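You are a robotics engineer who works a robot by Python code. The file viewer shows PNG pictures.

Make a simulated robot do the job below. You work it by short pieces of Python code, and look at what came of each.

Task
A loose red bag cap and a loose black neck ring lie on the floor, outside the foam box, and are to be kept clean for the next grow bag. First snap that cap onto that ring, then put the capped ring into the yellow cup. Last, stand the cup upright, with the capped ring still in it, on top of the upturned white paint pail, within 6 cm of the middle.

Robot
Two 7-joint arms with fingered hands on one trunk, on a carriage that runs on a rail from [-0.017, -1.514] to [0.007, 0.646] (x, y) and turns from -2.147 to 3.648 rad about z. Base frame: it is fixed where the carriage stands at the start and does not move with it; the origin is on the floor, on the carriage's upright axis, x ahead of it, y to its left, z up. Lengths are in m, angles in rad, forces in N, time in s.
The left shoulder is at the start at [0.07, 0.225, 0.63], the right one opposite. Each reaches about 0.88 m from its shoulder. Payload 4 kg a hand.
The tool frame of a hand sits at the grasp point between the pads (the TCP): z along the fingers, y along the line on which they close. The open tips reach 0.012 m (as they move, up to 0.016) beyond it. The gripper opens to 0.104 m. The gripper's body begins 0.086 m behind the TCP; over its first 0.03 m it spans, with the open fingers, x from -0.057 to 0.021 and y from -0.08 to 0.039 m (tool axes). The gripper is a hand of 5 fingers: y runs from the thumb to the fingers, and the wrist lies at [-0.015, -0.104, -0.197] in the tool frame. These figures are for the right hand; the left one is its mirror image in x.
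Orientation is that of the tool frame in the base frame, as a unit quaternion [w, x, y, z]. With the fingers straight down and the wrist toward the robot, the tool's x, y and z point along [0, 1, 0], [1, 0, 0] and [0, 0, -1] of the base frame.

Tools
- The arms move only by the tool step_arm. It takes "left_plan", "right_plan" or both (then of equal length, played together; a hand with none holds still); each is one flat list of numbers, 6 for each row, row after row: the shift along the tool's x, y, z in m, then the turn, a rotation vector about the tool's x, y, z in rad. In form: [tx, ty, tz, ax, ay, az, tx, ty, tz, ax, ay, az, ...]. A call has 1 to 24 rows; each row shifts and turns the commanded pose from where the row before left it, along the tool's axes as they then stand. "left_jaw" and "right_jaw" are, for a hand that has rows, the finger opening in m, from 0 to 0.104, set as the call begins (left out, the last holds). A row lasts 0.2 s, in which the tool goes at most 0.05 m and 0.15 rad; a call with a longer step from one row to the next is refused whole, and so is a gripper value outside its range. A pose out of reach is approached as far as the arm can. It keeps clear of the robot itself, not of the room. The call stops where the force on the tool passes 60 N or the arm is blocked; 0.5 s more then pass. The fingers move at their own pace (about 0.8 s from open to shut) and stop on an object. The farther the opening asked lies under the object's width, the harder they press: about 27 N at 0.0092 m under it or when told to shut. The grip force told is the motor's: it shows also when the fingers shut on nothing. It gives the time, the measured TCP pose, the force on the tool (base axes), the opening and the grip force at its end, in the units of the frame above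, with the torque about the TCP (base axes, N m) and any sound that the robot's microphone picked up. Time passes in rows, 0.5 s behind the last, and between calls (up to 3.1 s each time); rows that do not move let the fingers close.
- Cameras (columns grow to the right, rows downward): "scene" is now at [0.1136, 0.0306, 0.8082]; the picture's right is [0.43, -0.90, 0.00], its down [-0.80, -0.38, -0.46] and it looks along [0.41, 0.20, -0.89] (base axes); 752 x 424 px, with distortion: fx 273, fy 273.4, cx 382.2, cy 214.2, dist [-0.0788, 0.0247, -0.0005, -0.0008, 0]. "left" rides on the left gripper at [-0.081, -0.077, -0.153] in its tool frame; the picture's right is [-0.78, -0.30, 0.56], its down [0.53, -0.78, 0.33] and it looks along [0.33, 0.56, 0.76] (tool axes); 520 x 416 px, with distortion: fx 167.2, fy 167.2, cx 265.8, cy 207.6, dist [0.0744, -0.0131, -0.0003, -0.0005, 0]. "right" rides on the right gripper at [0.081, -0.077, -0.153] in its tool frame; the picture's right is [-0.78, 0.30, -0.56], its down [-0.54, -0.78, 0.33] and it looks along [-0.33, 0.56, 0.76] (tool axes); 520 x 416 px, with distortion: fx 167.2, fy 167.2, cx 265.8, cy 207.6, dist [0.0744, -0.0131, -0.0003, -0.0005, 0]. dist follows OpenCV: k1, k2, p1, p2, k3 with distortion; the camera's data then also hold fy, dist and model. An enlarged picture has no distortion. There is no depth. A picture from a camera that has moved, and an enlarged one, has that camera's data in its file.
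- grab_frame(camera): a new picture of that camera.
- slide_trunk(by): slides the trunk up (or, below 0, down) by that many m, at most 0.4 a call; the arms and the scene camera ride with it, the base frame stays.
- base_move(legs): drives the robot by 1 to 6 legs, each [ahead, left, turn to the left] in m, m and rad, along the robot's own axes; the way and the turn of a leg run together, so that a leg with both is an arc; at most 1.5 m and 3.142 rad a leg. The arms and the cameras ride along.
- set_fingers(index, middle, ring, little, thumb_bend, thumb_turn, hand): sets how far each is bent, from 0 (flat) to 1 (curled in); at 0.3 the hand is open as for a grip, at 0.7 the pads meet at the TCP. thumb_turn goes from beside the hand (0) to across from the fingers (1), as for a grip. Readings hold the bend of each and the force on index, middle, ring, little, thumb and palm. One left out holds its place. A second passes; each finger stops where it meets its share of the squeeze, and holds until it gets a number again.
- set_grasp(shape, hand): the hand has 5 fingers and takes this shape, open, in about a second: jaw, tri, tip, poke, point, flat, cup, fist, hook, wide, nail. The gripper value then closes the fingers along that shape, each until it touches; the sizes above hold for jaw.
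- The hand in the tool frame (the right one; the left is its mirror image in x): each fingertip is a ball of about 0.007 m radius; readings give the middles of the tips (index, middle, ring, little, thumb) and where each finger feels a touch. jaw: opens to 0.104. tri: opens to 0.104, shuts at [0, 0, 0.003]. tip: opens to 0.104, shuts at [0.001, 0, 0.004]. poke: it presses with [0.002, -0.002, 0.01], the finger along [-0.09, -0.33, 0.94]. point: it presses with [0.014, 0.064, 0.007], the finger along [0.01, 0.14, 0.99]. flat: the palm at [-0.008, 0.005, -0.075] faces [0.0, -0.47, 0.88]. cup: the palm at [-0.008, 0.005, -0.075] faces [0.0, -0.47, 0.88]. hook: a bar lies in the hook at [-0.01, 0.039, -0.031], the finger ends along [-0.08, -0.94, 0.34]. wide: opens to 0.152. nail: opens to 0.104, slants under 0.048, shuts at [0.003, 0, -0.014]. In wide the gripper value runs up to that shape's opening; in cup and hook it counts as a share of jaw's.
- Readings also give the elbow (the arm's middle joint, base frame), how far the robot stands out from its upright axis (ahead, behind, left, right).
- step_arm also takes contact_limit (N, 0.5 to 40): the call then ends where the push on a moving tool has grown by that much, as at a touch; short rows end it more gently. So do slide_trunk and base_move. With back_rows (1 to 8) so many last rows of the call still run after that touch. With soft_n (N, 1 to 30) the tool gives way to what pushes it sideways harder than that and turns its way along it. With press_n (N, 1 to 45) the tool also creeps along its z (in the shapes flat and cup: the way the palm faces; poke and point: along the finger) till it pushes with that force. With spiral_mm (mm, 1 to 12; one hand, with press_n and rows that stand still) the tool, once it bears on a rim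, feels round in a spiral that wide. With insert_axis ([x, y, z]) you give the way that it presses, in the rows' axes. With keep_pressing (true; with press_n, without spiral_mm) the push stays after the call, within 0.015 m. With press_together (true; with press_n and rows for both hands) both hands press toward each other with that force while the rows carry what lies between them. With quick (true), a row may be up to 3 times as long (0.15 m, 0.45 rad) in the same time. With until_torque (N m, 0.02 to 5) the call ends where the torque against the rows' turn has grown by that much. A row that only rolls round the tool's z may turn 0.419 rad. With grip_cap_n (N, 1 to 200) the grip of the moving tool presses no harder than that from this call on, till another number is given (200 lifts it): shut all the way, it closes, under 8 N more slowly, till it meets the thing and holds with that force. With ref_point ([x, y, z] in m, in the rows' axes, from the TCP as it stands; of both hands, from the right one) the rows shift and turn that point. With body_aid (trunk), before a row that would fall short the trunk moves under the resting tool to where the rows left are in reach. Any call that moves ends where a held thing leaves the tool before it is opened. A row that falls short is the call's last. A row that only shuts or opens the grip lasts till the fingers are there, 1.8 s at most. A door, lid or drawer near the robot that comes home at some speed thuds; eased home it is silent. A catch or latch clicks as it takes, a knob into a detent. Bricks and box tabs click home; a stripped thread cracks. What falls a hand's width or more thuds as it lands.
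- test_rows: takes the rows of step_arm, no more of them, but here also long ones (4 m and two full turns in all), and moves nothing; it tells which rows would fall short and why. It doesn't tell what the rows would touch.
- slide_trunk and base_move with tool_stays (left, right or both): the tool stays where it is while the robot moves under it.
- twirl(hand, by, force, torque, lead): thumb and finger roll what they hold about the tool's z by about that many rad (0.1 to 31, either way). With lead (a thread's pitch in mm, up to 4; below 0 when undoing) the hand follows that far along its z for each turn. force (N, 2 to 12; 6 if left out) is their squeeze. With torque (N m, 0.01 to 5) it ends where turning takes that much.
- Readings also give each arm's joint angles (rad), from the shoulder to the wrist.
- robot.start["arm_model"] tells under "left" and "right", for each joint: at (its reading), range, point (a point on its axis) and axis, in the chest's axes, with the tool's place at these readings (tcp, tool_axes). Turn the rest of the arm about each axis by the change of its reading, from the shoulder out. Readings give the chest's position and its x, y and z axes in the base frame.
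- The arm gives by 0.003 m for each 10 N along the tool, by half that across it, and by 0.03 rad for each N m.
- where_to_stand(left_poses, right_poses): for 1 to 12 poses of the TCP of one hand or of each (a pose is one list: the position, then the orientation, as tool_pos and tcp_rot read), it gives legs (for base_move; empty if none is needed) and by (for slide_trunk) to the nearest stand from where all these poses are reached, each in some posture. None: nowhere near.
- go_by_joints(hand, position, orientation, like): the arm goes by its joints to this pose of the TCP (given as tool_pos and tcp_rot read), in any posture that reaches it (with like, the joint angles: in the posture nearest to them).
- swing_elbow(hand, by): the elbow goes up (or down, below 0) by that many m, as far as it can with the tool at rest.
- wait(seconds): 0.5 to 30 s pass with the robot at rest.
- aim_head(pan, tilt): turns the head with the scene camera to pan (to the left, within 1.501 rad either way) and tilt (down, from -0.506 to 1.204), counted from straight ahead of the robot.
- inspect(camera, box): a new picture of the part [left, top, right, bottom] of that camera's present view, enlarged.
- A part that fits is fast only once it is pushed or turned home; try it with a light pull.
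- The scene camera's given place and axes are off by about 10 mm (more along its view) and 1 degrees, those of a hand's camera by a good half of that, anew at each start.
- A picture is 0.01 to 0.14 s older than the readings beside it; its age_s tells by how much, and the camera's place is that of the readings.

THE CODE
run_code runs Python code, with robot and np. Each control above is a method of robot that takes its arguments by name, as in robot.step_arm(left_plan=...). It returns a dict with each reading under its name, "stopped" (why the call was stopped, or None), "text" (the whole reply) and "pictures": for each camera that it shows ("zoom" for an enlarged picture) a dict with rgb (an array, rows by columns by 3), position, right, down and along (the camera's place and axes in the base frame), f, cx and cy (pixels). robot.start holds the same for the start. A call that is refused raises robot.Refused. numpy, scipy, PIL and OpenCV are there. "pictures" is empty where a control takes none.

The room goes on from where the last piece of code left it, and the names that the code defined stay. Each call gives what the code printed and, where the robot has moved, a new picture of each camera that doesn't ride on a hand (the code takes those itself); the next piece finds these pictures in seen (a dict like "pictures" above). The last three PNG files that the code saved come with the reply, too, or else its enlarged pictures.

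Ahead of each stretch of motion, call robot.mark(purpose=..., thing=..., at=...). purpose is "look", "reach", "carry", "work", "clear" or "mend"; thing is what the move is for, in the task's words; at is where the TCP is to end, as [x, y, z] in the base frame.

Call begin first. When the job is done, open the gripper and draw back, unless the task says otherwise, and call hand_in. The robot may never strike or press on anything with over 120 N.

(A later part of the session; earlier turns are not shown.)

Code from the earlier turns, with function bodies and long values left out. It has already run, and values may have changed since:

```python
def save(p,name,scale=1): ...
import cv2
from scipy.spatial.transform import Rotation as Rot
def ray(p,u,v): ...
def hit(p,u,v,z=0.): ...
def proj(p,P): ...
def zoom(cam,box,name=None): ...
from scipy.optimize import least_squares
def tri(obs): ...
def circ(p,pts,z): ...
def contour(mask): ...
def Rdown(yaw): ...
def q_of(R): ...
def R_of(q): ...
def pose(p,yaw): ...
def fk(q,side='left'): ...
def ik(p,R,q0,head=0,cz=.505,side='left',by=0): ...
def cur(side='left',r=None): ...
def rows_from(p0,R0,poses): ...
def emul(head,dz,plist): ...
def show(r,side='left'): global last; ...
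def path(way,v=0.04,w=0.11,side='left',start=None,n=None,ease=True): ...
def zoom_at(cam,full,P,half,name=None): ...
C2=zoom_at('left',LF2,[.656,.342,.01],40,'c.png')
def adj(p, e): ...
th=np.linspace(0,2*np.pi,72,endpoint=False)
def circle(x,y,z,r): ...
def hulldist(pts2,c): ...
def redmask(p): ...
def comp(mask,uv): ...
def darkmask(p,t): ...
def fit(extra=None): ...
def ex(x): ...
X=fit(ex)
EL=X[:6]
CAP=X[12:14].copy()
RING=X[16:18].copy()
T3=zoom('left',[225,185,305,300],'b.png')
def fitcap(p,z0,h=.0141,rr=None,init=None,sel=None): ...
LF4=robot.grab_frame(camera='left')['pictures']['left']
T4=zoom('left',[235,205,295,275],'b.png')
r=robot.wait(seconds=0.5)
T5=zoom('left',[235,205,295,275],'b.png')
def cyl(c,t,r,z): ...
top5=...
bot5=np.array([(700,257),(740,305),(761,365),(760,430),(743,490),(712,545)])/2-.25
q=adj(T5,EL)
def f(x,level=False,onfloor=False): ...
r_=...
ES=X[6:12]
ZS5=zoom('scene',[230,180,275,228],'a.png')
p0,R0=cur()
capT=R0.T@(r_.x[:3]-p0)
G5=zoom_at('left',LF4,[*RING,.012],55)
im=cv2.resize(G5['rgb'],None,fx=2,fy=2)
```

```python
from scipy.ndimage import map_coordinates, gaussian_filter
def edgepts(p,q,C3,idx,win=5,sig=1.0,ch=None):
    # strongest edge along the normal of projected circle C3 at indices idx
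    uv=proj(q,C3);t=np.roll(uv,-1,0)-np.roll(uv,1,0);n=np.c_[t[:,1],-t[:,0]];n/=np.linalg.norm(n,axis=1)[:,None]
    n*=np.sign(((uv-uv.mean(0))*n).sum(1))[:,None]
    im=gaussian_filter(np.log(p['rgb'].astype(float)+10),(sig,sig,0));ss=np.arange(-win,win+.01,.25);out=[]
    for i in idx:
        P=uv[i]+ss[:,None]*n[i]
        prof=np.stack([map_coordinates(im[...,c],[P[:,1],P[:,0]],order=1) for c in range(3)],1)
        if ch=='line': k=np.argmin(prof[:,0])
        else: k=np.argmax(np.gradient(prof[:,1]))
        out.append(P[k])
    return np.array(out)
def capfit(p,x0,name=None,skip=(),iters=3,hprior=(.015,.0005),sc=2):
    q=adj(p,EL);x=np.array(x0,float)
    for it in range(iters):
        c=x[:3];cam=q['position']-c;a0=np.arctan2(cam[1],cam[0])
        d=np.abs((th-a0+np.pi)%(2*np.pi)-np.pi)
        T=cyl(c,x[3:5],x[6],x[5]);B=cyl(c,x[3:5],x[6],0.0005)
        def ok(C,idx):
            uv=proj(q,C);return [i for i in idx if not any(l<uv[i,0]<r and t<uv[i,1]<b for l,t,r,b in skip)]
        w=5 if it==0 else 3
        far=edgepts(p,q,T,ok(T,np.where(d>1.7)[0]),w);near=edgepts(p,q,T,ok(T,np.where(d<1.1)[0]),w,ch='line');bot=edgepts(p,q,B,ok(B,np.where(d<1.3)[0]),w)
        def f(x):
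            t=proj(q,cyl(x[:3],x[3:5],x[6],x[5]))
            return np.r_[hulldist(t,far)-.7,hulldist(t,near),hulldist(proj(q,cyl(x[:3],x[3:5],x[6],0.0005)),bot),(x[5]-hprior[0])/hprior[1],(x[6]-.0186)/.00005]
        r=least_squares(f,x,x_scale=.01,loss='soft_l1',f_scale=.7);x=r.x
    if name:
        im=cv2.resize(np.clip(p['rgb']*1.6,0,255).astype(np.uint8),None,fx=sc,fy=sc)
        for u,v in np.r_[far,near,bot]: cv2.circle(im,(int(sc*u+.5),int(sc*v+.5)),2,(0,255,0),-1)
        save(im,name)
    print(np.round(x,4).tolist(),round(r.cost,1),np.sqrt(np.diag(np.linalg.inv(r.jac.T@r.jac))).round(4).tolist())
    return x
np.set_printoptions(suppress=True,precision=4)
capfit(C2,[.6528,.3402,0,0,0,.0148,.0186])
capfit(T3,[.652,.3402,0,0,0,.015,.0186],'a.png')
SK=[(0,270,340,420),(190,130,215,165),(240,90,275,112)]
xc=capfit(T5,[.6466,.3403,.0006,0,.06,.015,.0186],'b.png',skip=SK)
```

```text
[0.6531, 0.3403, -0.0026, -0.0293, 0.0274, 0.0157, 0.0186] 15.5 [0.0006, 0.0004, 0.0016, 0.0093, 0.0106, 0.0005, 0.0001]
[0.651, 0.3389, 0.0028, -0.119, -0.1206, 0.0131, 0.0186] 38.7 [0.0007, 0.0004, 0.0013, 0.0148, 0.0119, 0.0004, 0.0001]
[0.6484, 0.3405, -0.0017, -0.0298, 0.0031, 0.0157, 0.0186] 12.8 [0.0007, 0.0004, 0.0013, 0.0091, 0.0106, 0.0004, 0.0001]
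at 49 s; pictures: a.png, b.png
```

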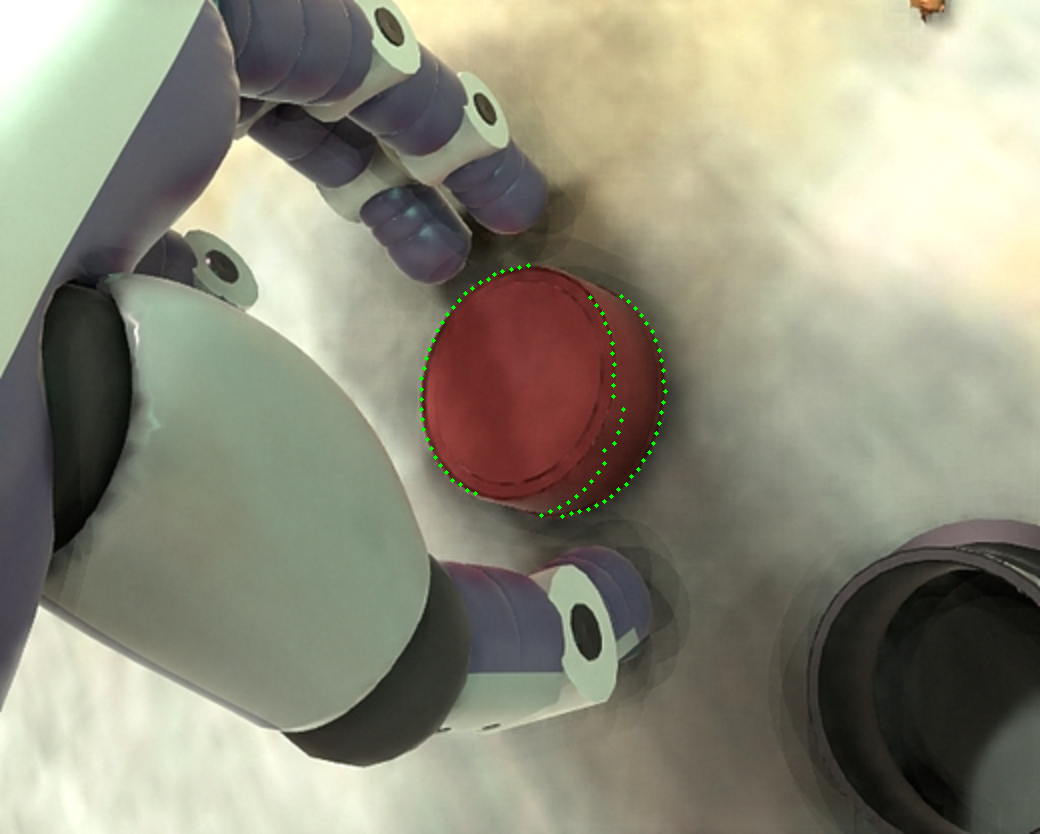

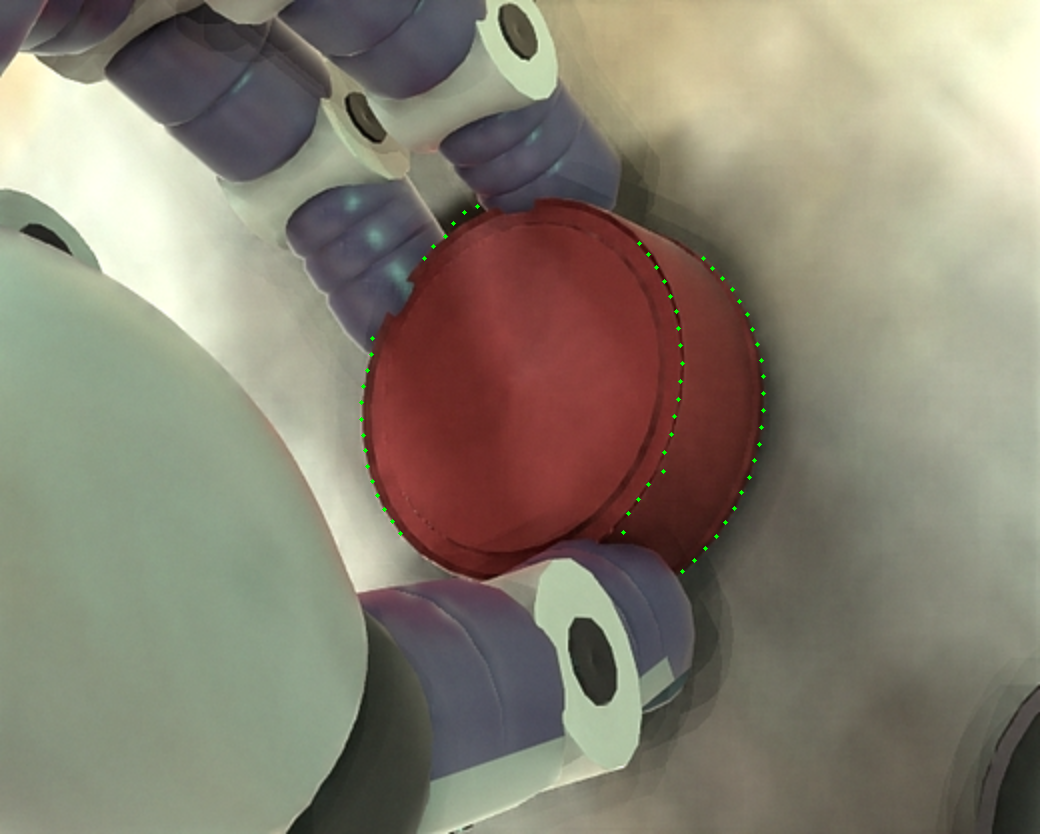

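```python
q=adj(G5,EL)
g5top=np.array([(275,340),(290,265),(335,207),(435,167),(530,190),(615,265),(660,370),(655,460),(605,540),(490,583),(390,552),(310,465)])/2-.25
g5fl=np.array([(430,152),(515,133),(620,153),(715,222),(775,320),(791,420),(770,520),(700,600),(585,632),(480,608)])/2-.25
a=circ(q,g5top,.0246);b=circ(q,g5fl,.001);print(a,b)
ringnow=(a[0][:2]+b[0][:2])/2
capnow=np.array([.6475,.3401])
p0,R0=cur();d=np.r_[ringnow-capnow,0]
capT=R0.T@(np.r_[capnow,0]-p0)
print(d,capT)
way=[(p0+[0,0,.018]+d*.04,R0),(p0+d*.45+[0,0,.038],R0),(p0+d*.93+[0,0,.037],R0),(p0+d+[0,0,.030],R0)]
rows=path(way,v=.018)
robot.mark(purpose='carry',thing='red bag cap',at=[float(x) for x in p0+d+[0,0,.012]])
r=robot.step_arm(left_plan=rows);show(r)
LF6=robot.grab_frame(camera='left')['pictures']['left']
T6=zoom('left',[240,215,310,285]);save(np.clip(T6['rgb']*1.8,0,255).astype(np.uint8),'b.png',2)
ZS6=zoom('scene',[228,188,278,232],'a.png')
```

```text
(array([0.5755, 0.3181, 0.0157]), np.float64(0.0003)) (array([0.5755, 0.3179, 0.0215]), np.float64(0.0001))
[-0.072  -0.0221  0.    ] [-0.0029 -0.0035  0.012 ]
stopped: None
  tool_pos [0.5782, 0.3195, 0.0434]
  tcp_rot [0.001, 0.804, 0.594, 0.001]
  contact_force [-0.1, 0.3, -0.1]
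  ft_torque [-0.02, 0.01, -0.02]
  gripper_width 0.0246
  grasp_force 24.6
  bend [0.6, 0.62, 1.0, 1.0, 0.58, 1.0]
  finger forces [15.4, 13.8, 0.1, 0.1, 23.7, 0.1]
  fingertips [[-0.007, 0.0201, 0.0037], [0.0083, 0.0179, 0.004], [0.0246, -0.0047, -0.0659], [0.037, -0.0048, -0.0709], [0.0009, -0.022, 0.0013]]
  joint angles [-0.405, 0.398, 0.654, 1.374, 0.929, -0.73, -0.593]
  elbow [0.1809, 0.3236, 0.341]
  clock 50.7
  left joints allow a turn about the tool's z of [2.443, -0.524]
  robot x, y, heading [0.0031, -0.0007, -0.605]
  chest position [-0.0006, 0.001, 0.6297]
  head pan, tilt [0.449, 1.093]
at 51 s; pictures: scene, b.png, a.png
```

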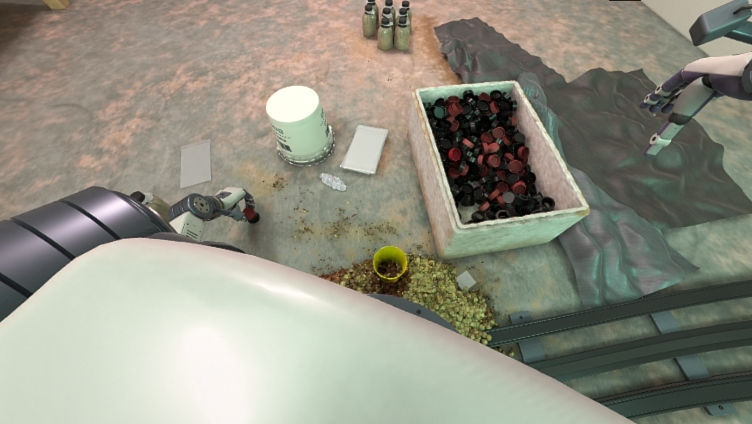

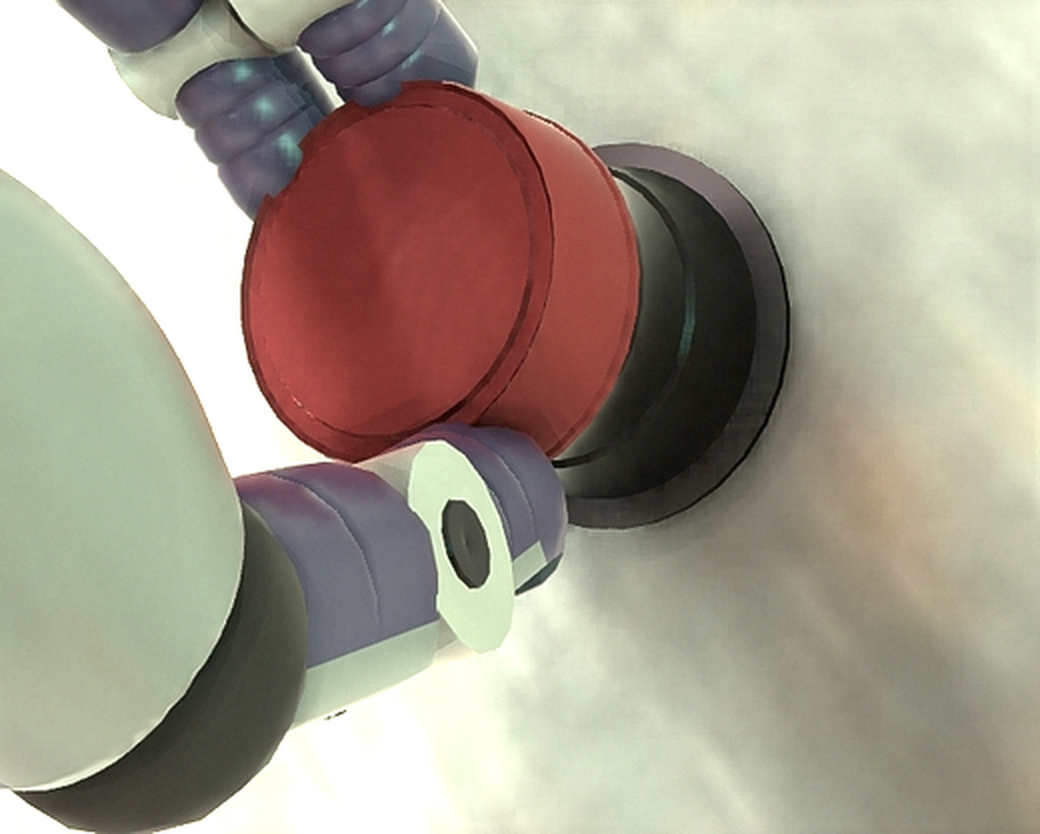

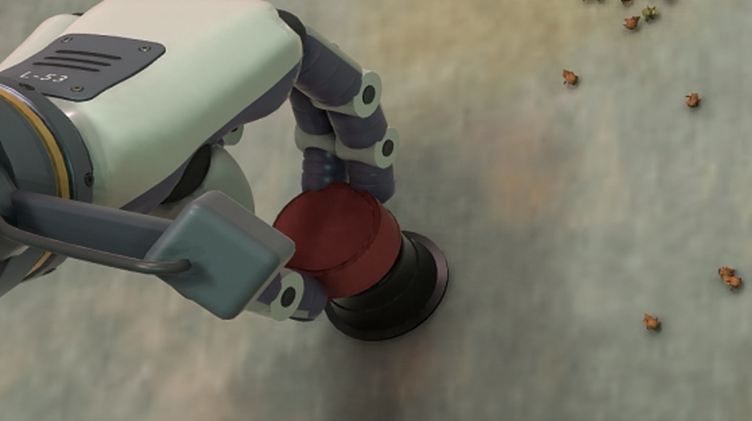

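```python
p0,R0=cur();q=adj(T6,EL)
c0=p0+R0@capT;print('expected cap',c0)
top6=np.array([(241,290),(248,345),(275,410),(320,450),(553,230),(547,300),(522,360),(485,415),(535,160),(490,102),(445,82),(335,107),(305,137),(260,205)])/2-.25
bot6=np.array([(560,122),(600,160),(630,210),(641,270),(635,335),(612,390),(580,437)])/2-.25
fl6=np.array([(600,146),(635,141),(690,154),(745,195),(778,250),(791,310),(783,380),(750,450),(700,502),(650,524),(600,528)])/2-.25
def f(x,level=False,zfix=None):
    return np.r_[hulldist(proj(q,cyl(x[:3],x[3:5],x[6],x[5])),top6),hulldist(proj(q,cyl(x[:3],x[3:5],x[6],0.0005)),bot6),(x[5]-.0153)/.0005,(x[6]-.0185)/.0001,x[3:5]*(1e4 if level else 0),(x[2]-c0[2])*(1e5 if zfix else 0)]
for a in ((False,False),(False,True),(True,False),(True,True)):
    r_=least_squares(f,[*c0,0,0,.015,.0186],x_scale=.01,args=a);print(r_.x.round(4),r_.cost.round(2))
def fr(x): return hulldist(proj(q,np.r_[circle(x[0],x[1],x[3],x[2]),circle(x[0],x[1],x[3]+.0012,x[2])]),fl6)
r_=least_squares(lambda x:fr([*x,0]),[*RING,.0216],x_scale=.01);print('ring',r_.x,r_.cost)
r_=least_squares(lambda x:fr([x[0],x[1],.0215,x[2]]),[*RING,0],x_scale=.01);print('ring free z',r_.x,r_.cost)
# scene view
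qs=adj(ZS6,ES)
im=cv2.resize(np.clip(ZS6['rgb'][150:380,230:490]*1.8,0,255).astype(np.uint8),None,fx=4,fy=4,interpolation=cv2.INTER_CUBIC)
save(im,'a.png')
```

```text
expected cap [0.574  0.3178 0.0314]
[ 0.5744  0.3176  0.0293 -0.0516  0.0248  0.0158  0.0185] 6.97
[ 0.5732  0.317   0.0314 -0.0544  0.0316  0.0155  0.0184] 8.37
[ 0.5762  0.3189  0.0263 -0.      0.      0.0168  0.0184] 30.19
[ 0.5733  0.3173  0.0314 -0.      0.      0.0161  0.0181] 41.41
ring [0.5764 0.3177 0.0214] 0.8213873358771026
ring free z [ 0.5767  0.3178 -0.0006] 0.8194509532102988
at 51 s; pictures: a.png
```

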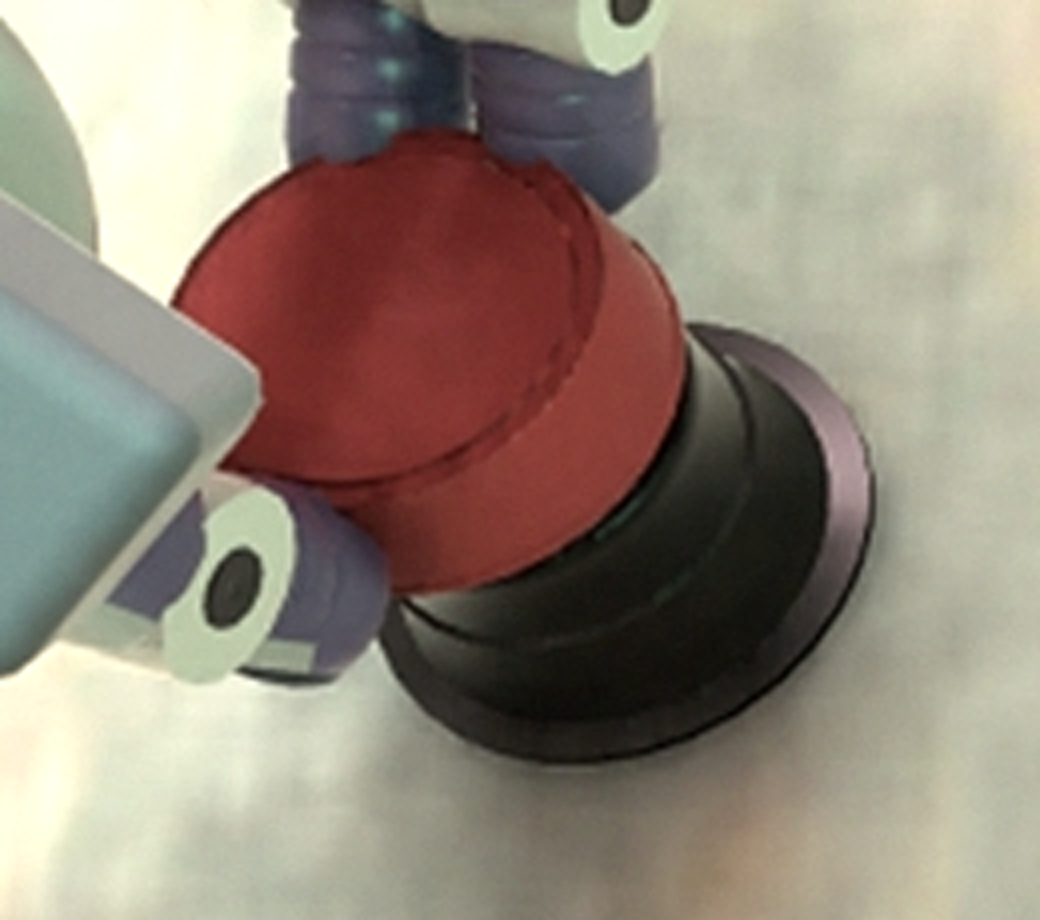

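```python
p0,R0=cur()
dd=np.array([.0026,.0004,0])
ps=[(p0+dd*.8+[0,0,-.001],R0),(p0+dd+[0,0,-.0025],R0)]+[(p0+dd+[0,0,-.0025-.002*k],R0) for k in range(1,11)]
robot.mark(purpose='work',thing='red bag cap onto black neck ring',at=[.5808,.32,.024])
r=robot.step_arm(left_plan=rows_from(p0,R0,ps),contact_limit=4);show(r)
T7=zoom('left',[240,215,310,285]);save(np.clip(T7['rgb']*1.8,0,255).astype(np.uint8),'b.png',2)
ZS7=zoom('scene',[228,188,278,232],'a.png')
```

```text
stopped: stopped in row 8 (left hand): the force on the tool changed by as much as was asked; the commanded pose now lies on the row's line, as far along as the tool got
  tool_pos [0.5825, 0.3191, 0.0355]
  tcp_rot [0.001, 0.804, 0.594, 0.001]
  contact_force [0.1, 0.4, 0.2]
  ft_torque [-0.03, 0.0, -0.01]
  gripper_width 0.0239
  grasp_force 25.0
  bend [0.6, 0.61, 1.0, 1.0, 0.58, 1.0]
  finger forces [13.9, 11.0, 0.0, 0.0, 23.4, 0.0]
  fingertips [[-0.0108, 0.0188, 0.0039], [0.0074, 0.018, 0.004], [0.0246, -0.0047, -0.0659], [0.037, -0.0048, -0.0709], [0.002, -0.0227, 0.0025]]
  joint angles [-0.384, 0.407, 0.642, 1.332, 0.942, -0.714, -0.616]
  elbow [0.1841, 0.321, 0.3355]
  clock 53.5
  left joints allow a turn about the tool's z of [1.745, -0.524]
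  robot x, y, heading [0.0031, -0.0007, -0.605]
  chest position [-0.0007, 0.001, 0.6296]
  head pan, tilt [0.449, 1.093]
  stopped in row 8 (left hand) the force on the tool changed by as much as was asked; the commanded pose now lies on the row's line, as far along as the tool got
at 54 s; pictures: scene, b.png, a.png
```

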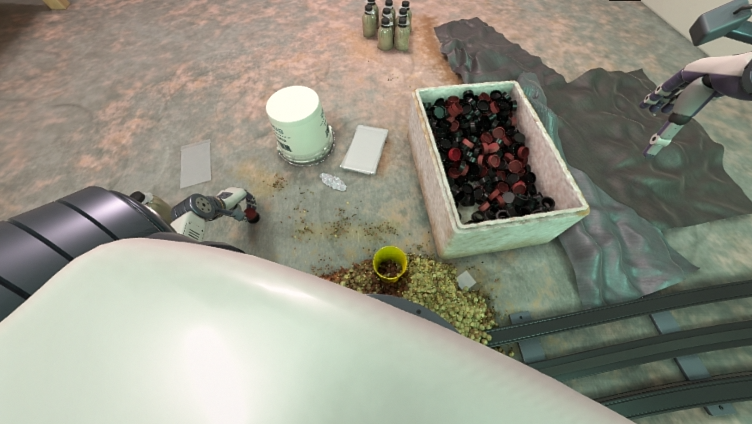

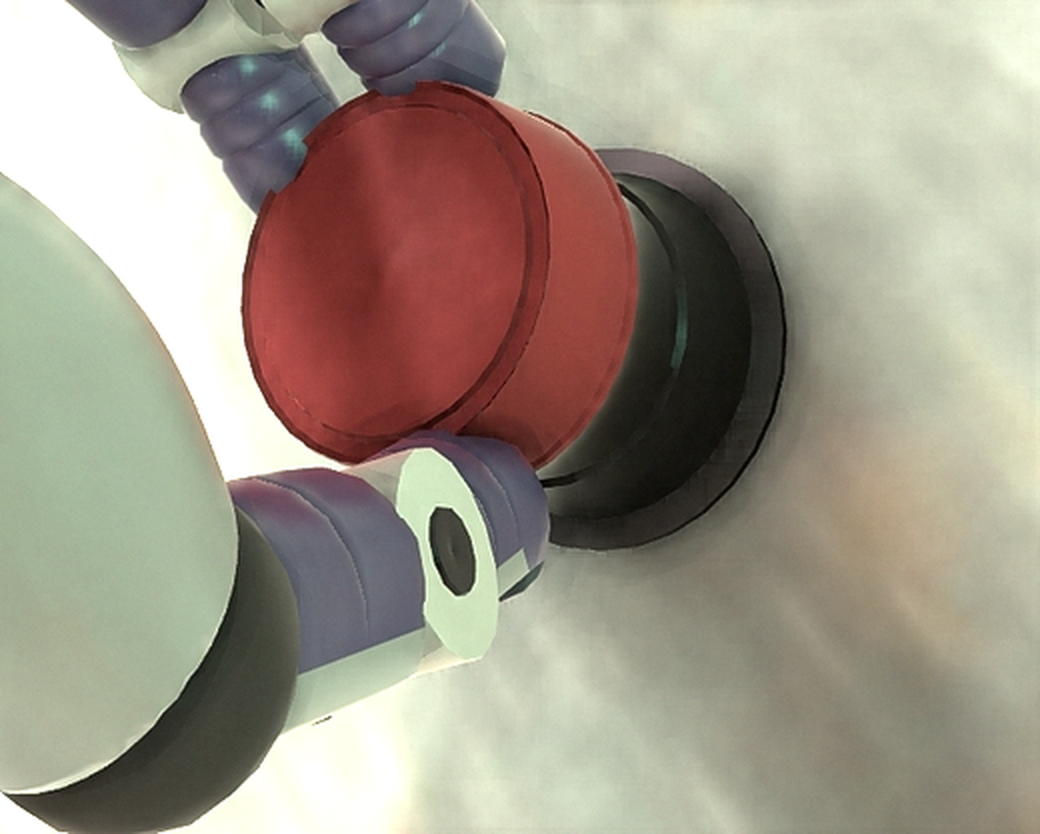

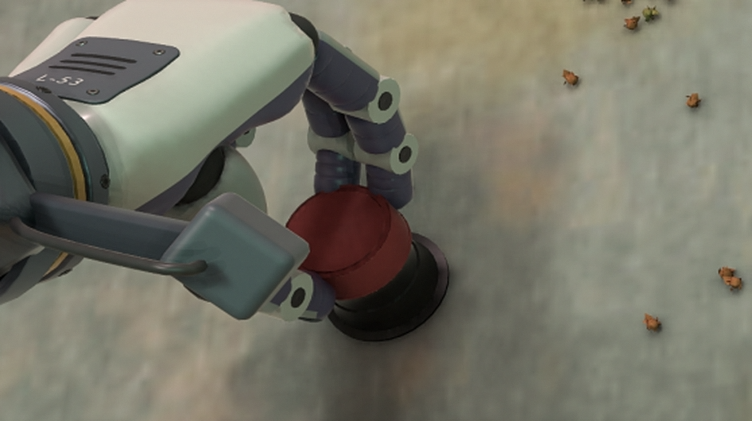

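```python
p0,R0=cur();q=adj(T7,EL)
c0=p0+R0@capT;print('expected cap',c0)
top6=np.array([(243,305),(250,360),(278,418),(322,454),(549,230),(543,300),(517,365),(480,420),(532,160),(488,102),(443,81),(345,106),(308,138),(262,205)])/2-.25
bot6=np.array([(558,122),(598,160),(628,212),(639,272),(632,338),(608,395),(570,447),(545,466)])/2-.25
fl6=np.array([(600,150),(630,148),(690,164),(742,205),(774,260),(787,325),(778,395),(745,465),(695,518),(645,544),(595,549),(560,542)])/2-.25
for a in ((False,False),(False,True),(True,False),(True,True)):
    r_=least_squares(f,[*c0,0,0,.015,.0186],x_scale=.01,args=a);print(r_.x.round(4),r_.cost.round(2))
r_=least_squares(lambda x:fr([*x,0]),[*RING,.0216],x_scale=.01);print('ring',r_.x,r_.cost)
r_=least_squares(lambda x:fr([x[0],x[1],.0215,x[2]]),[*RING,0],x_scale=.01);print('ring free z',r_.x,r_.cost)
# ring profile from earlier unobstructed views
ZZ=np.clip(ZS5['rgb'][245:400,300:470]*2.5,0,255).astype(np.uint8);save(ZZ,'a.png',6)
RR=robot.grab_frame(camera='right')['pictures']['right'];print(proj(RR,[*RING,.02]))
```

```text
expected cap [0.5783 0.3174 0.0235]
[ 0.5773  0.3195  0.0221 -0.061   0.0533  0.0154  0.0185] 7.36
[ 0.5765  0.319   0.0235 -0.0632  0.0571  0.0151  0.0184] 8.03
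[ 0.5802  0.3213  0.0173 -0.      0.      0.017   0.0184] 54.54
[ 0.5768  0.3194  0.0235 -0.      0.      0.0161  0.018 ] 70.82
ring [0.5757 0.3191 0.0213] 1.7983497053165727
ring free z [ 0.5769  0.3197 -0.0022] 1.7853658510926067
[[196710.9959   2271.584 ]]
at 57 s; pictures: a.png
```

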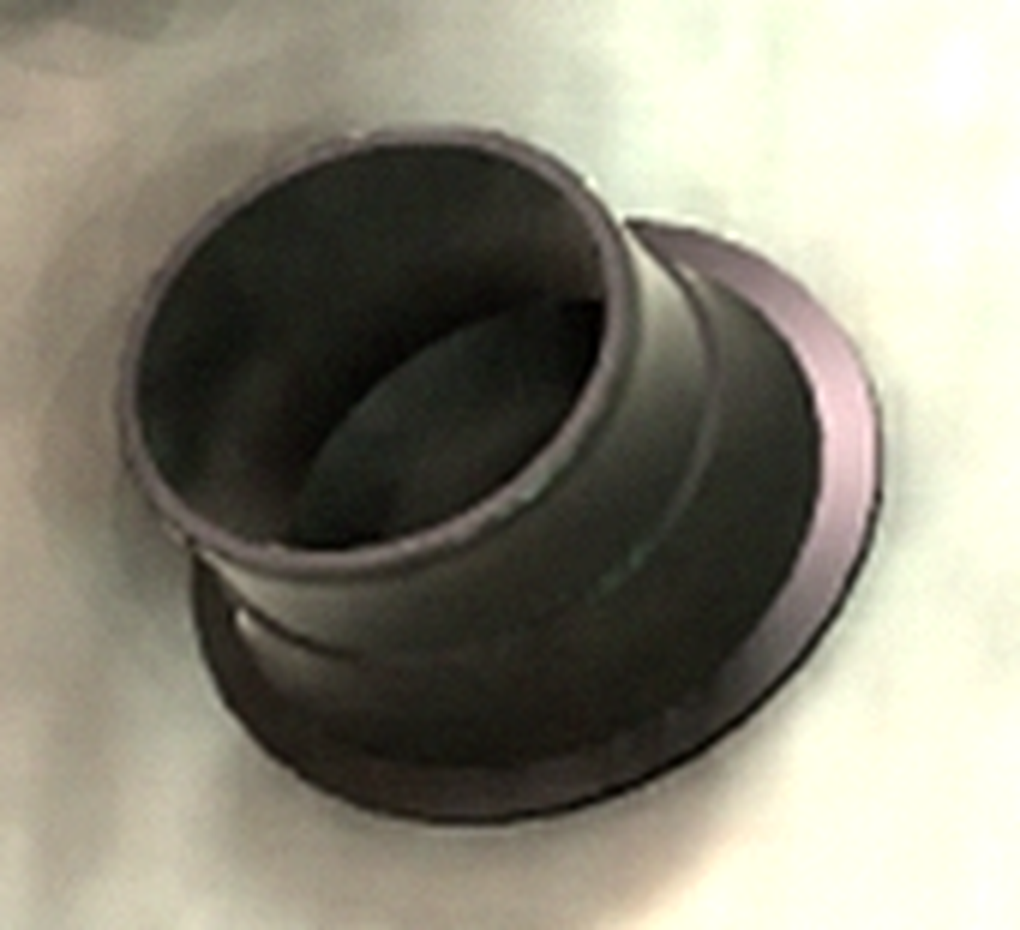

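```python
p0,R0=cur();cc=p0+R0@capT
def about(dp,rv):
    Q=Rot.from_rotvec(rv).as_matrix();return (cc+np.array(dp)+Q@(p0-cc),Q@R0)
dd=np.array([-.0019,-.0003,0]);rv=np.array([.03,-.028,0])
ps=[about(dd*.6,rv*.3),about(dd,rv*.7),about(dd,rv)]+[about(dd+[0,0,-.0015*k],rv) for k in range(1,11)]
robot.mark(purpose='work',thing='red bag cap onto black neck ring',at=[.5806,.319,.024])
r=robot.step_arm(left_plan=rows_from(p0,R0,ps),contact_limit=4);show(r)
T8=zoom('left',[240,215,310,285]);save(np.clip(T8['rgb']*1.8,0,255).astype(np.uint8),'b.png',2)
ZS8=zoom('scene',[228,188,278,232],'a.png')
```

```text
stopped: stopped in row 6 (left hand): the force on the tool changed by as much as was asked; the commanded pose now lies on the row's line, as far along as the tool got
  tool_pos [0.5798, 0.3197, 0.0361]
  tcp_rot [0.0, 0.805, 0.593, 0.02]
  contact_force [-1.7, 0.2, 2.0]
  ft_torque [-0.03, 0.05, 0.02]
  gripper_width 0.0241
  grasp_force 25.2
  bend [0.61, 0.62, 1.0, 1.0, 0.57, 1.0]
  finger forces [15.4, 10.5, 0.0, 0.0, 23.6, 0.0]
  fingertips [[-0.0093, 0.0191, 0.0045], [0.0096, 0.0183, 0.0042], [0.0246, -0.0047, -0.0659], [0.037, -0.0048, -0.0709], [0.0004, -0.0232, 0.0021]]
  joint angles [-0.396, 0.386, 0.642, 1.36, 0.904, -0.681, -0.611]
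  elbow [0.1756, 0.3186, 0.3375]
  clock 59.1
  left joints allow a turn about the tool's z of [2.443, -0.349]
  robot x, y, heading [0.0031, -0.0007, -0.605]
  chest position [-0.0007, 0.0009, 0.6296]
  head pan, tilt [0.449, 1.093]
  stopped in row 6 (left hand) the force on the tool changed by as much as was asked; the commanded pose now lies on the row's line, as far along as the tool got
at 60 s; pictures: scene, b.png, a.png
```

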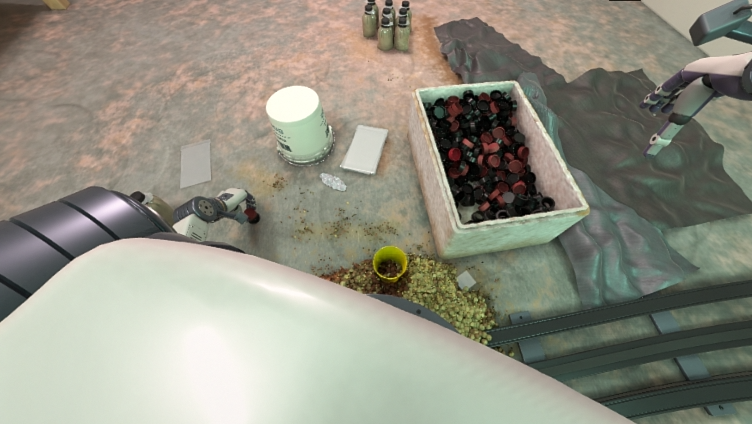

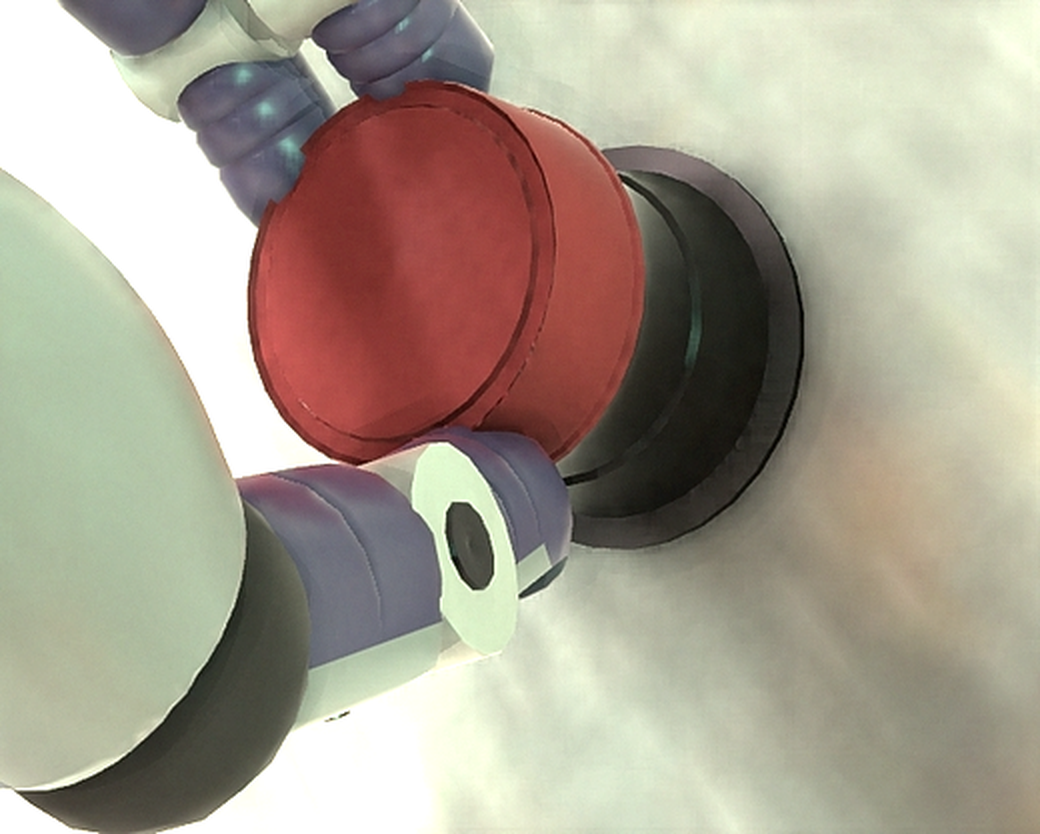

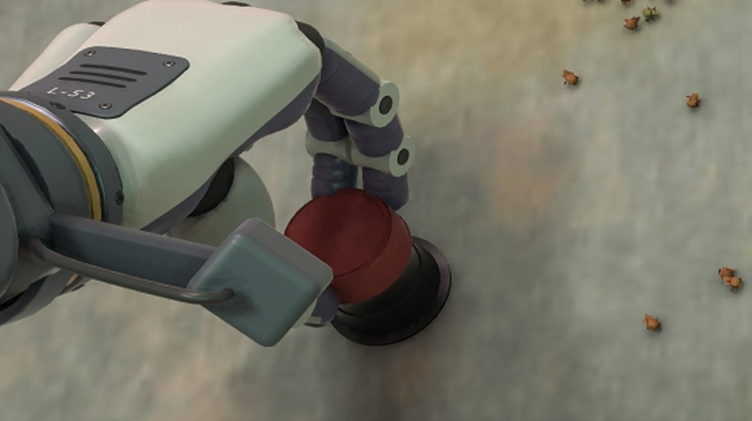

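```python
p0,R0=cur()
def ringfit(p,E,init,z=0,win=4,name=None,amax=1.35):
    q=adj(p,E);x=np.array([*init,.0215])
    for it in range(3):
        cam=q['position'][:2]-x[:2];a0=np.arctan2(cam[1],cam[0]);d=(th-a0+np.pi)%(2*np.pi)-np.pi
        pts=edgepts(p,q,circle(x[0],x[1],z,x[2]),np.where(np.abs(d)<amax)[0],win if it else win+4)
        r=least_squares(lambda x:np.r_[hulldist(proj(q,np.r_[circle(x[0],x[1],z,x[2]),circle(x[0],x[1],z+.0012,x[2])]),pts),(x[2]-.0215)/.0001],x,x_scale=.01,loss='soft_l1',f_scale=.7);x=r.x
    return x,r.cost
for nm,p,c in (('T6',T6,[.5744,.3176,.0293]),('T7',T7,[.5773,.3195,.0221]),('T8',T8,p0+R0@capT)):
    print(nm)
    x=capfit(p,[*c,-.03,.03,.0157,.0186],name='a.png' if nm=='T8' else None,skip=[(0,208,290,420),(130,68,158,104),(170,35,206,55)],hprior=(.0157,.0002))
    print(' ring',ringfit(p,EL,[.576,.3185],amax=1.2))
for p in (ZS6,ZS7,ZS8): print(ringfit(p,ES,RING,amax=1.1))
```

```text
T6
[0.5753, 0.3184, 0.0278, -0.0385, 0.0363, 0.0159, 0.0186] 21.5 [0.0006, 0.0004, 0.0011, 0.0082, 0.0082, 0.0003, 0.0001]
 ring (array([0.5765, 0.3178, 0.0215]), np.float64(0.788716573966372))
T7
[0.5795, 0.3207, 0.019, -0.0451, 0.051, 0.0156, 0.0186] 9.1 [0.0005, 0.0003, 0.0009, 0.0077, 0.0075, 0.0002, 0.0001]
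 ring (array([0.5759, 0.3193, 0.0214]), np.float64(1.1941377274956202))
T8
[0.5765, 0.3188, 0.0208, -0.0376, 0.0997, 0.0163, 0.0186] 22.2 [0.0009, 0.0005, 0.0015, 0.0095, 0.01, 0.0004, 0.0001]
 ring (array([0.5787, 0.3201, 0.0228]), np.float64(31.390124221165333))
(array([0.578 , 0.3183, 0.0215]), np.float64(0.575540384601383))
(array([0.5778, 0.3181, 0.0215]), np.float64(0.5416375886382895))
(array([0.5761, 0.3175, 0.0215]), np.float64(0.44437135215921864))
at 60 s; pictures: a.png
```

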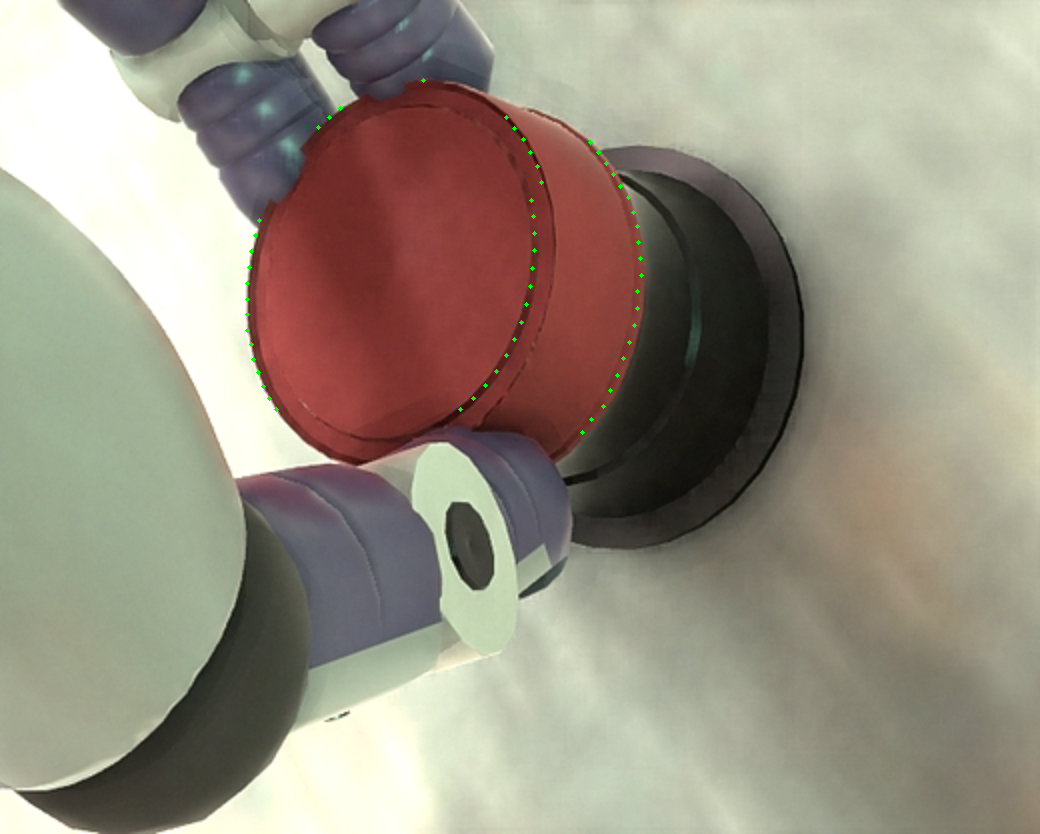

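```python
q=adj(T8,EL);c0=p0+R0@capT;print(c0)
top6=np.array([(248,300),(254,355),(280,415),(325,453),(555,230),(549,300),(524,363),(488,417),(538,160),(492,102),(445,80),(340,108),(306,146),(264,210)])/2-.25
bot6=np.array([(562,121),(603,157),(633,208),(645,272),(639,335),(616,392),(580,442),(558,459)])/2-.25
fl6=np.array([(612,149),(645,146),(705,161),(757,202),(790,258),(804,325),(795,395),(762,465),(712,518),(662,543),(615,548),(580,543)])/2-.25
for a in ((False,False),(False,True),(True,False),(True,True)):
    r_=least_squares(f,[*c0,0,0,.015,.0186],x_scale=.01,args=a);print(r_.x.round(4),r_.cost.round(2))
r_=least_squares(lambda x:fr([*x,0]),[*RING,.0216],x_scale=.01);print('ring',r_.x,r_.cost)
r_=least_squares(lambda x:fr([x[0],x[1],.0215,x[2]]),[*RING,0],x_scale=.01);print('ring free z',r_.x,r_.cost)
# control: flat cap on the floor, same way of picking
q=adj(T3,EL)
top6=np.array([(421,395),(428,345),(455,300),(490,274),(530,265),(565,274),(595,305),(612,350),(612,395),(597,440),(565,478),(525,497),(480,495),(445,468),(428,435)])/2-.25
bot6=np.array([(625,298),(650,328),(665,375),(662,425),(640,475),(605,505),(565,517)])/2-.25
r_=least_squares(f,[.652,.34,0,0,0,.015,.0186],x_scale=.01);print('control',r_.x.round(4),r_.cost.round(2))
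```

```text
[0.576  0.3183 0.0239]
[ 0.5754  0.3178  0.0234 -0.0406  0.0177  0.0155  0.0185] 5.69
[ 0.5751  0.3177  0.0239 -0.0414  0.0191  0.0154  0.0185] 5.78
[ 0.5768  0.3189  0.0211 -0.      0.      0.0162  0.0185] 20.45
[ 0.5751  0.318   0.0239 -0.      0.      0.0158  0.0182] 24.11
ring [0.574  0.3173 0.0214] 0.5511850803662001
ring free z [ 0.5746  0.3176 -0.0011] 0.5482126105355035
control [ 0.6514  0.3396 -0.0003 -0.0349  0.0085  0.016   0.0185] 13.35
at 60 s; pictures: none, as the robot has not moved
```

```python
p0,R0=cur()
ps=[(p0+[0,0,-.0015*k],R0) for k in range(1,13)]
robot.mark(purpose='work',thing='red bag cap onto black neck ring',at=[.5798,.3197,.023])
r=robot.step_arm(left_plan=rows_from(p0,R0,ps),contact_limit=16);show(r)
T9=zoom('left',[240,215,310,285]);save(np.clip(T9['rgb']*1.8,0,255).astype(np.uint8),'b.png',2)
ZS9=zoom('scene',[228,188,278,232],'a.png')
```

```text
stopped: stopped in row 12 (left hand): the force on the tool changed by as much as was asked; the commanded pose now lies on the row's line, as far along as the tool got
  tool_pos [0.5801, 0.3195, 0.0282]
  tcp_rot [-0.002, 0.803, 0.596, 0.019]
  contact_force [0.1, -0.4, 6.6]
  ft_torque [0.01, 0.07, -0.01]
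  gripper_width 0.0249
  grasp_force 25.1
  bend [0.61, 0.63, 1.0, 1.0, 0.58, 1.0]
  finger forces [12.7, 10.2, 0.0, 0.1, 22.7, 0.0]
  fingertips [[-0.0096, 0.0179, 0.0039], [0.0094, 0.0168, 0.0028], [0.0246, -0.0047, -0.0659], [0.037, -0.0048, -0.0709], [0.0015, -0.0225, 0.0025]]
  joint angles [-0.384, 0.391, 0.63, 1.325, 0.916, -0.663, -0.627]
  elbow [0.1851, 0.3184, 0.3341]
  clock 63.1
  left joints allow a turn about the tool's z of [1.92, -0.349]
  robot x, y, heading [0.0031, -0.0007, -0.605]
  chest position [-0.0009, 0.0008, 0.6296]
  head pan, tilt [0.449, 1.093]
  stopped in row 12 (left hand) the force on the tool changed by as much as was asked; the commanded pose now lies on the row's line, as far along as the tool got
at 64 s; pictures: scene, b.png, a.png
```

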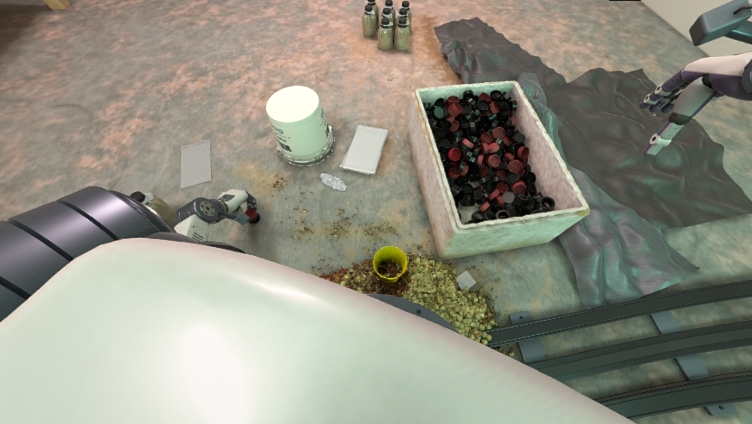

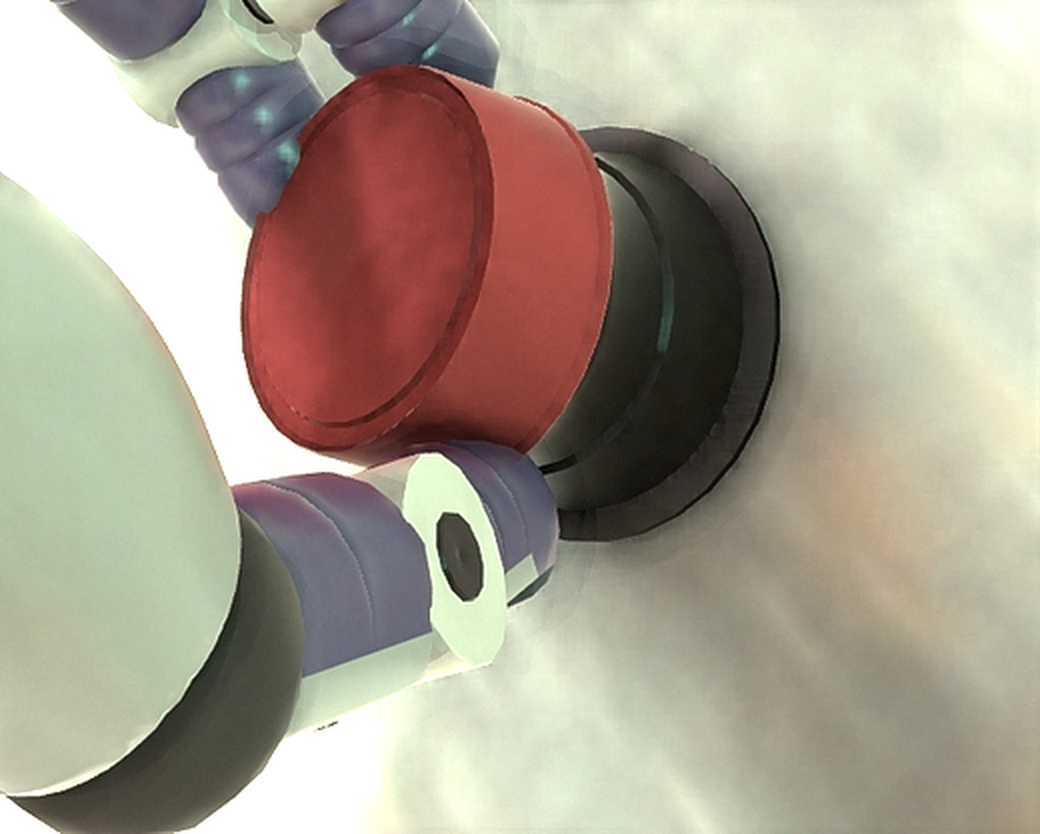

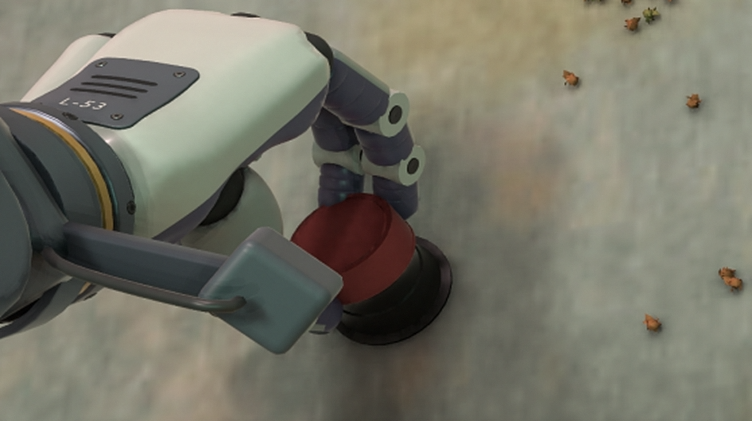

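```python
p0,R0=cur();q=adj(T9,EL);c0=p0+R0@capT;print(c0)
top6=np.array([(241,320),(246,375),(272,422),(310,450),(494,195),(487,265),(462,330),(425,395),(485,135),(458,85),(415,66),(350,83),(303,132),(258,218)])/2-.25
bot6=np.array([(530,99),(570,125),(600,172),(613,240),(609,305),(590,370),(555,425),(530,450)])/2-.25
fl6=np.array([(585,131),(620,126),(680,142),(732,186),(766,245),(780,315),(771,385),(740,452),(690,507),(640,534),(595,541),(562,538)])/2-.25
r_=least_squares(f,[*c0,-.2,.2,.015,.0186],x_scale=.01);print(r_.x.round(4),r_.cost.round(2));xc=r_.x
r_=least_squares(lambda x:fr([*x,0]),[*RING,.0216],x_scale=.01);print('ring',r_.x,r_.cost)
r_=least_squares(lambda x:fr([x[0],x[1],.0215,x[2]]),[*RING,0],x_scale=.01);print('ring free z',r_.x,r_.cost);xr=r_.x
B=cyl(xc[:3],xc[3:5],.0185,0);print('high pt',B[B[:,2].argmax()]-xr,'low pt',B[B[:,2].argmin()]-xr)
print('tilt in tool',R0.T@np.r_[xc[3:5],0],'cap in tool',R0.T@(xc[:3]-p0))
print(ringfit(ZS9,ES,[.576,.3175],amax=1.1))
# loose caps in the box show the inside of a cap
u,v=proj(seen['scene'],[.6,-.4,.15])[0]
BX=zoom('scene',[455,140,525,200],'c.png')
```

```text
[0.5762 0.3181 0.0161]
[ 0.5753  0.3162  0.0208 -0.1446  0.2145  0.0154  0.0185] 12.8
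ring [0.5751 0.3163 0.0214] 1.59049176315794
ring free z [ 0.5756  0.3166 -0.0009] 1.589168894685181
high pt [-0.0149 -0.0107  0.0264] low pt [0.0144 0.0099 0.017 ]
tilt in tool [ 0.1634 -0.2006  0.0015] cap in tool [-0.0047 -0.0037  0.0072]
(array([0.5764, 0.3173, 0.0215]), np.float64(1.0015483513476189))
at 67 s; pictures: c.png
```

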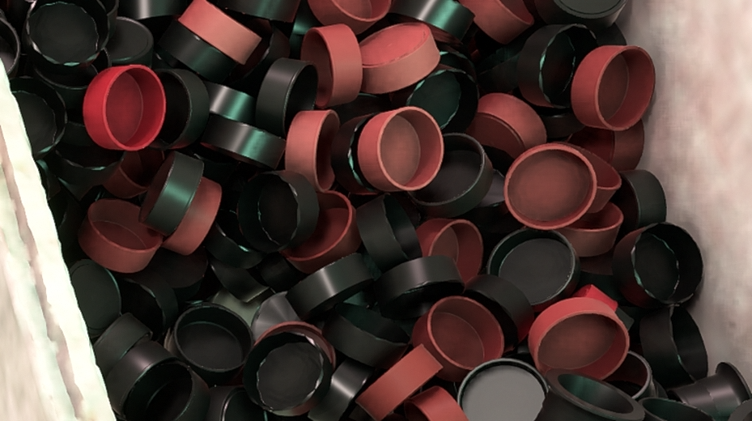

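```python
p0,R0=cur()
tilt=xc[3:5]-np.array([-.03,.009]);ax=np.r_[tilt/np.linalg.norm(tilt),0];print(tilt,ax)
H=B[B[:,2].argmax()]
def about(piv,dp,rv):
    Q=Rot.from_rotvec(rv).as_matrix();return (piv+np.array(dp)+Q@(p0-piv),Q@R0)
ps=[about(H,[0,0,.0015],-ax*.01),about(H,[0,0,.003],-ax*.04),about(H,[0,0,.0033],-ax*.08),about(H,[0,0,.0033],-ax*.11),about(H,[0,0,.0033],-ax*.12)]
rows=rows_from(p0,R0,ps);print(robot.test_rows(left_plan=rows)['text'])
robot.mark(purpose='mend',thing='red bag cap cocked on the neck ring',at=[float(a) for a in ps[-1][0]])
r=robot.step_arm(left_plan=rows);show(r)
T10=zoom('left',[240,215,310,285]);save(np.clip(T10['rgb']*1.8,0,255).astype(np.uint8),'b.png',2)
ZS10=zoom('scene',[228,188,278,232],'a.png')
```

```text
[-0.1146  0.2055] [-0.4871  0.8733  0.    ]
every row is in reach
left fingertips at the last pose, as now bent (base frame): [[0.596, 0.304, 0.029], [0.598, 0.321, 0.03], [0.574, 0.338, 0.099], [0.576, 0.349, 0.106], [0.558, 0.327, 0.027]]
stopped: None
  tool_pos [0.5792, 0.3182, 0.0308]
  tcp_rot [0.007, 0.802, 0.592, 0.08]
  contact_force [0.0, 0.3, 0.2]
  ft_torque [0.01, -0.02, -0.01]
  gripper_width 0.025
  grasp_force 24.6
  bend [0.6, 0.63, 1.0, 1.0, 0.58, 1.0]
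  finger forces [13.3, 10.4, 0.0, 0.0, 21.6, 0.0]
  fingertips [[-0.0095, 0.0203, 0.004], [0.0083, 0.0167, 0.0036], [0.0246, -0.0047, -0.0659], [0.037, -0.0048, -0.0709], [0.001, -0.0243, 0.002]]
  joint angles [-0.417, 0.33, 0.635, 1.381, 0.874, -0.536, -0.667]
  elbow [0.1591, 0.3102, 0.3353]
  clock 71.5
  left joints allow a turn about the tool's z of [2.967, -0.175]
  robot x, y, heading [0.0031, -0.0007, -0.605]
  chest position [-0.0006, 0.001, 0.6297]
  head pan, tilt [0.449, 1.093]
at 72 s; pictures: scene, b.png, a.png
```

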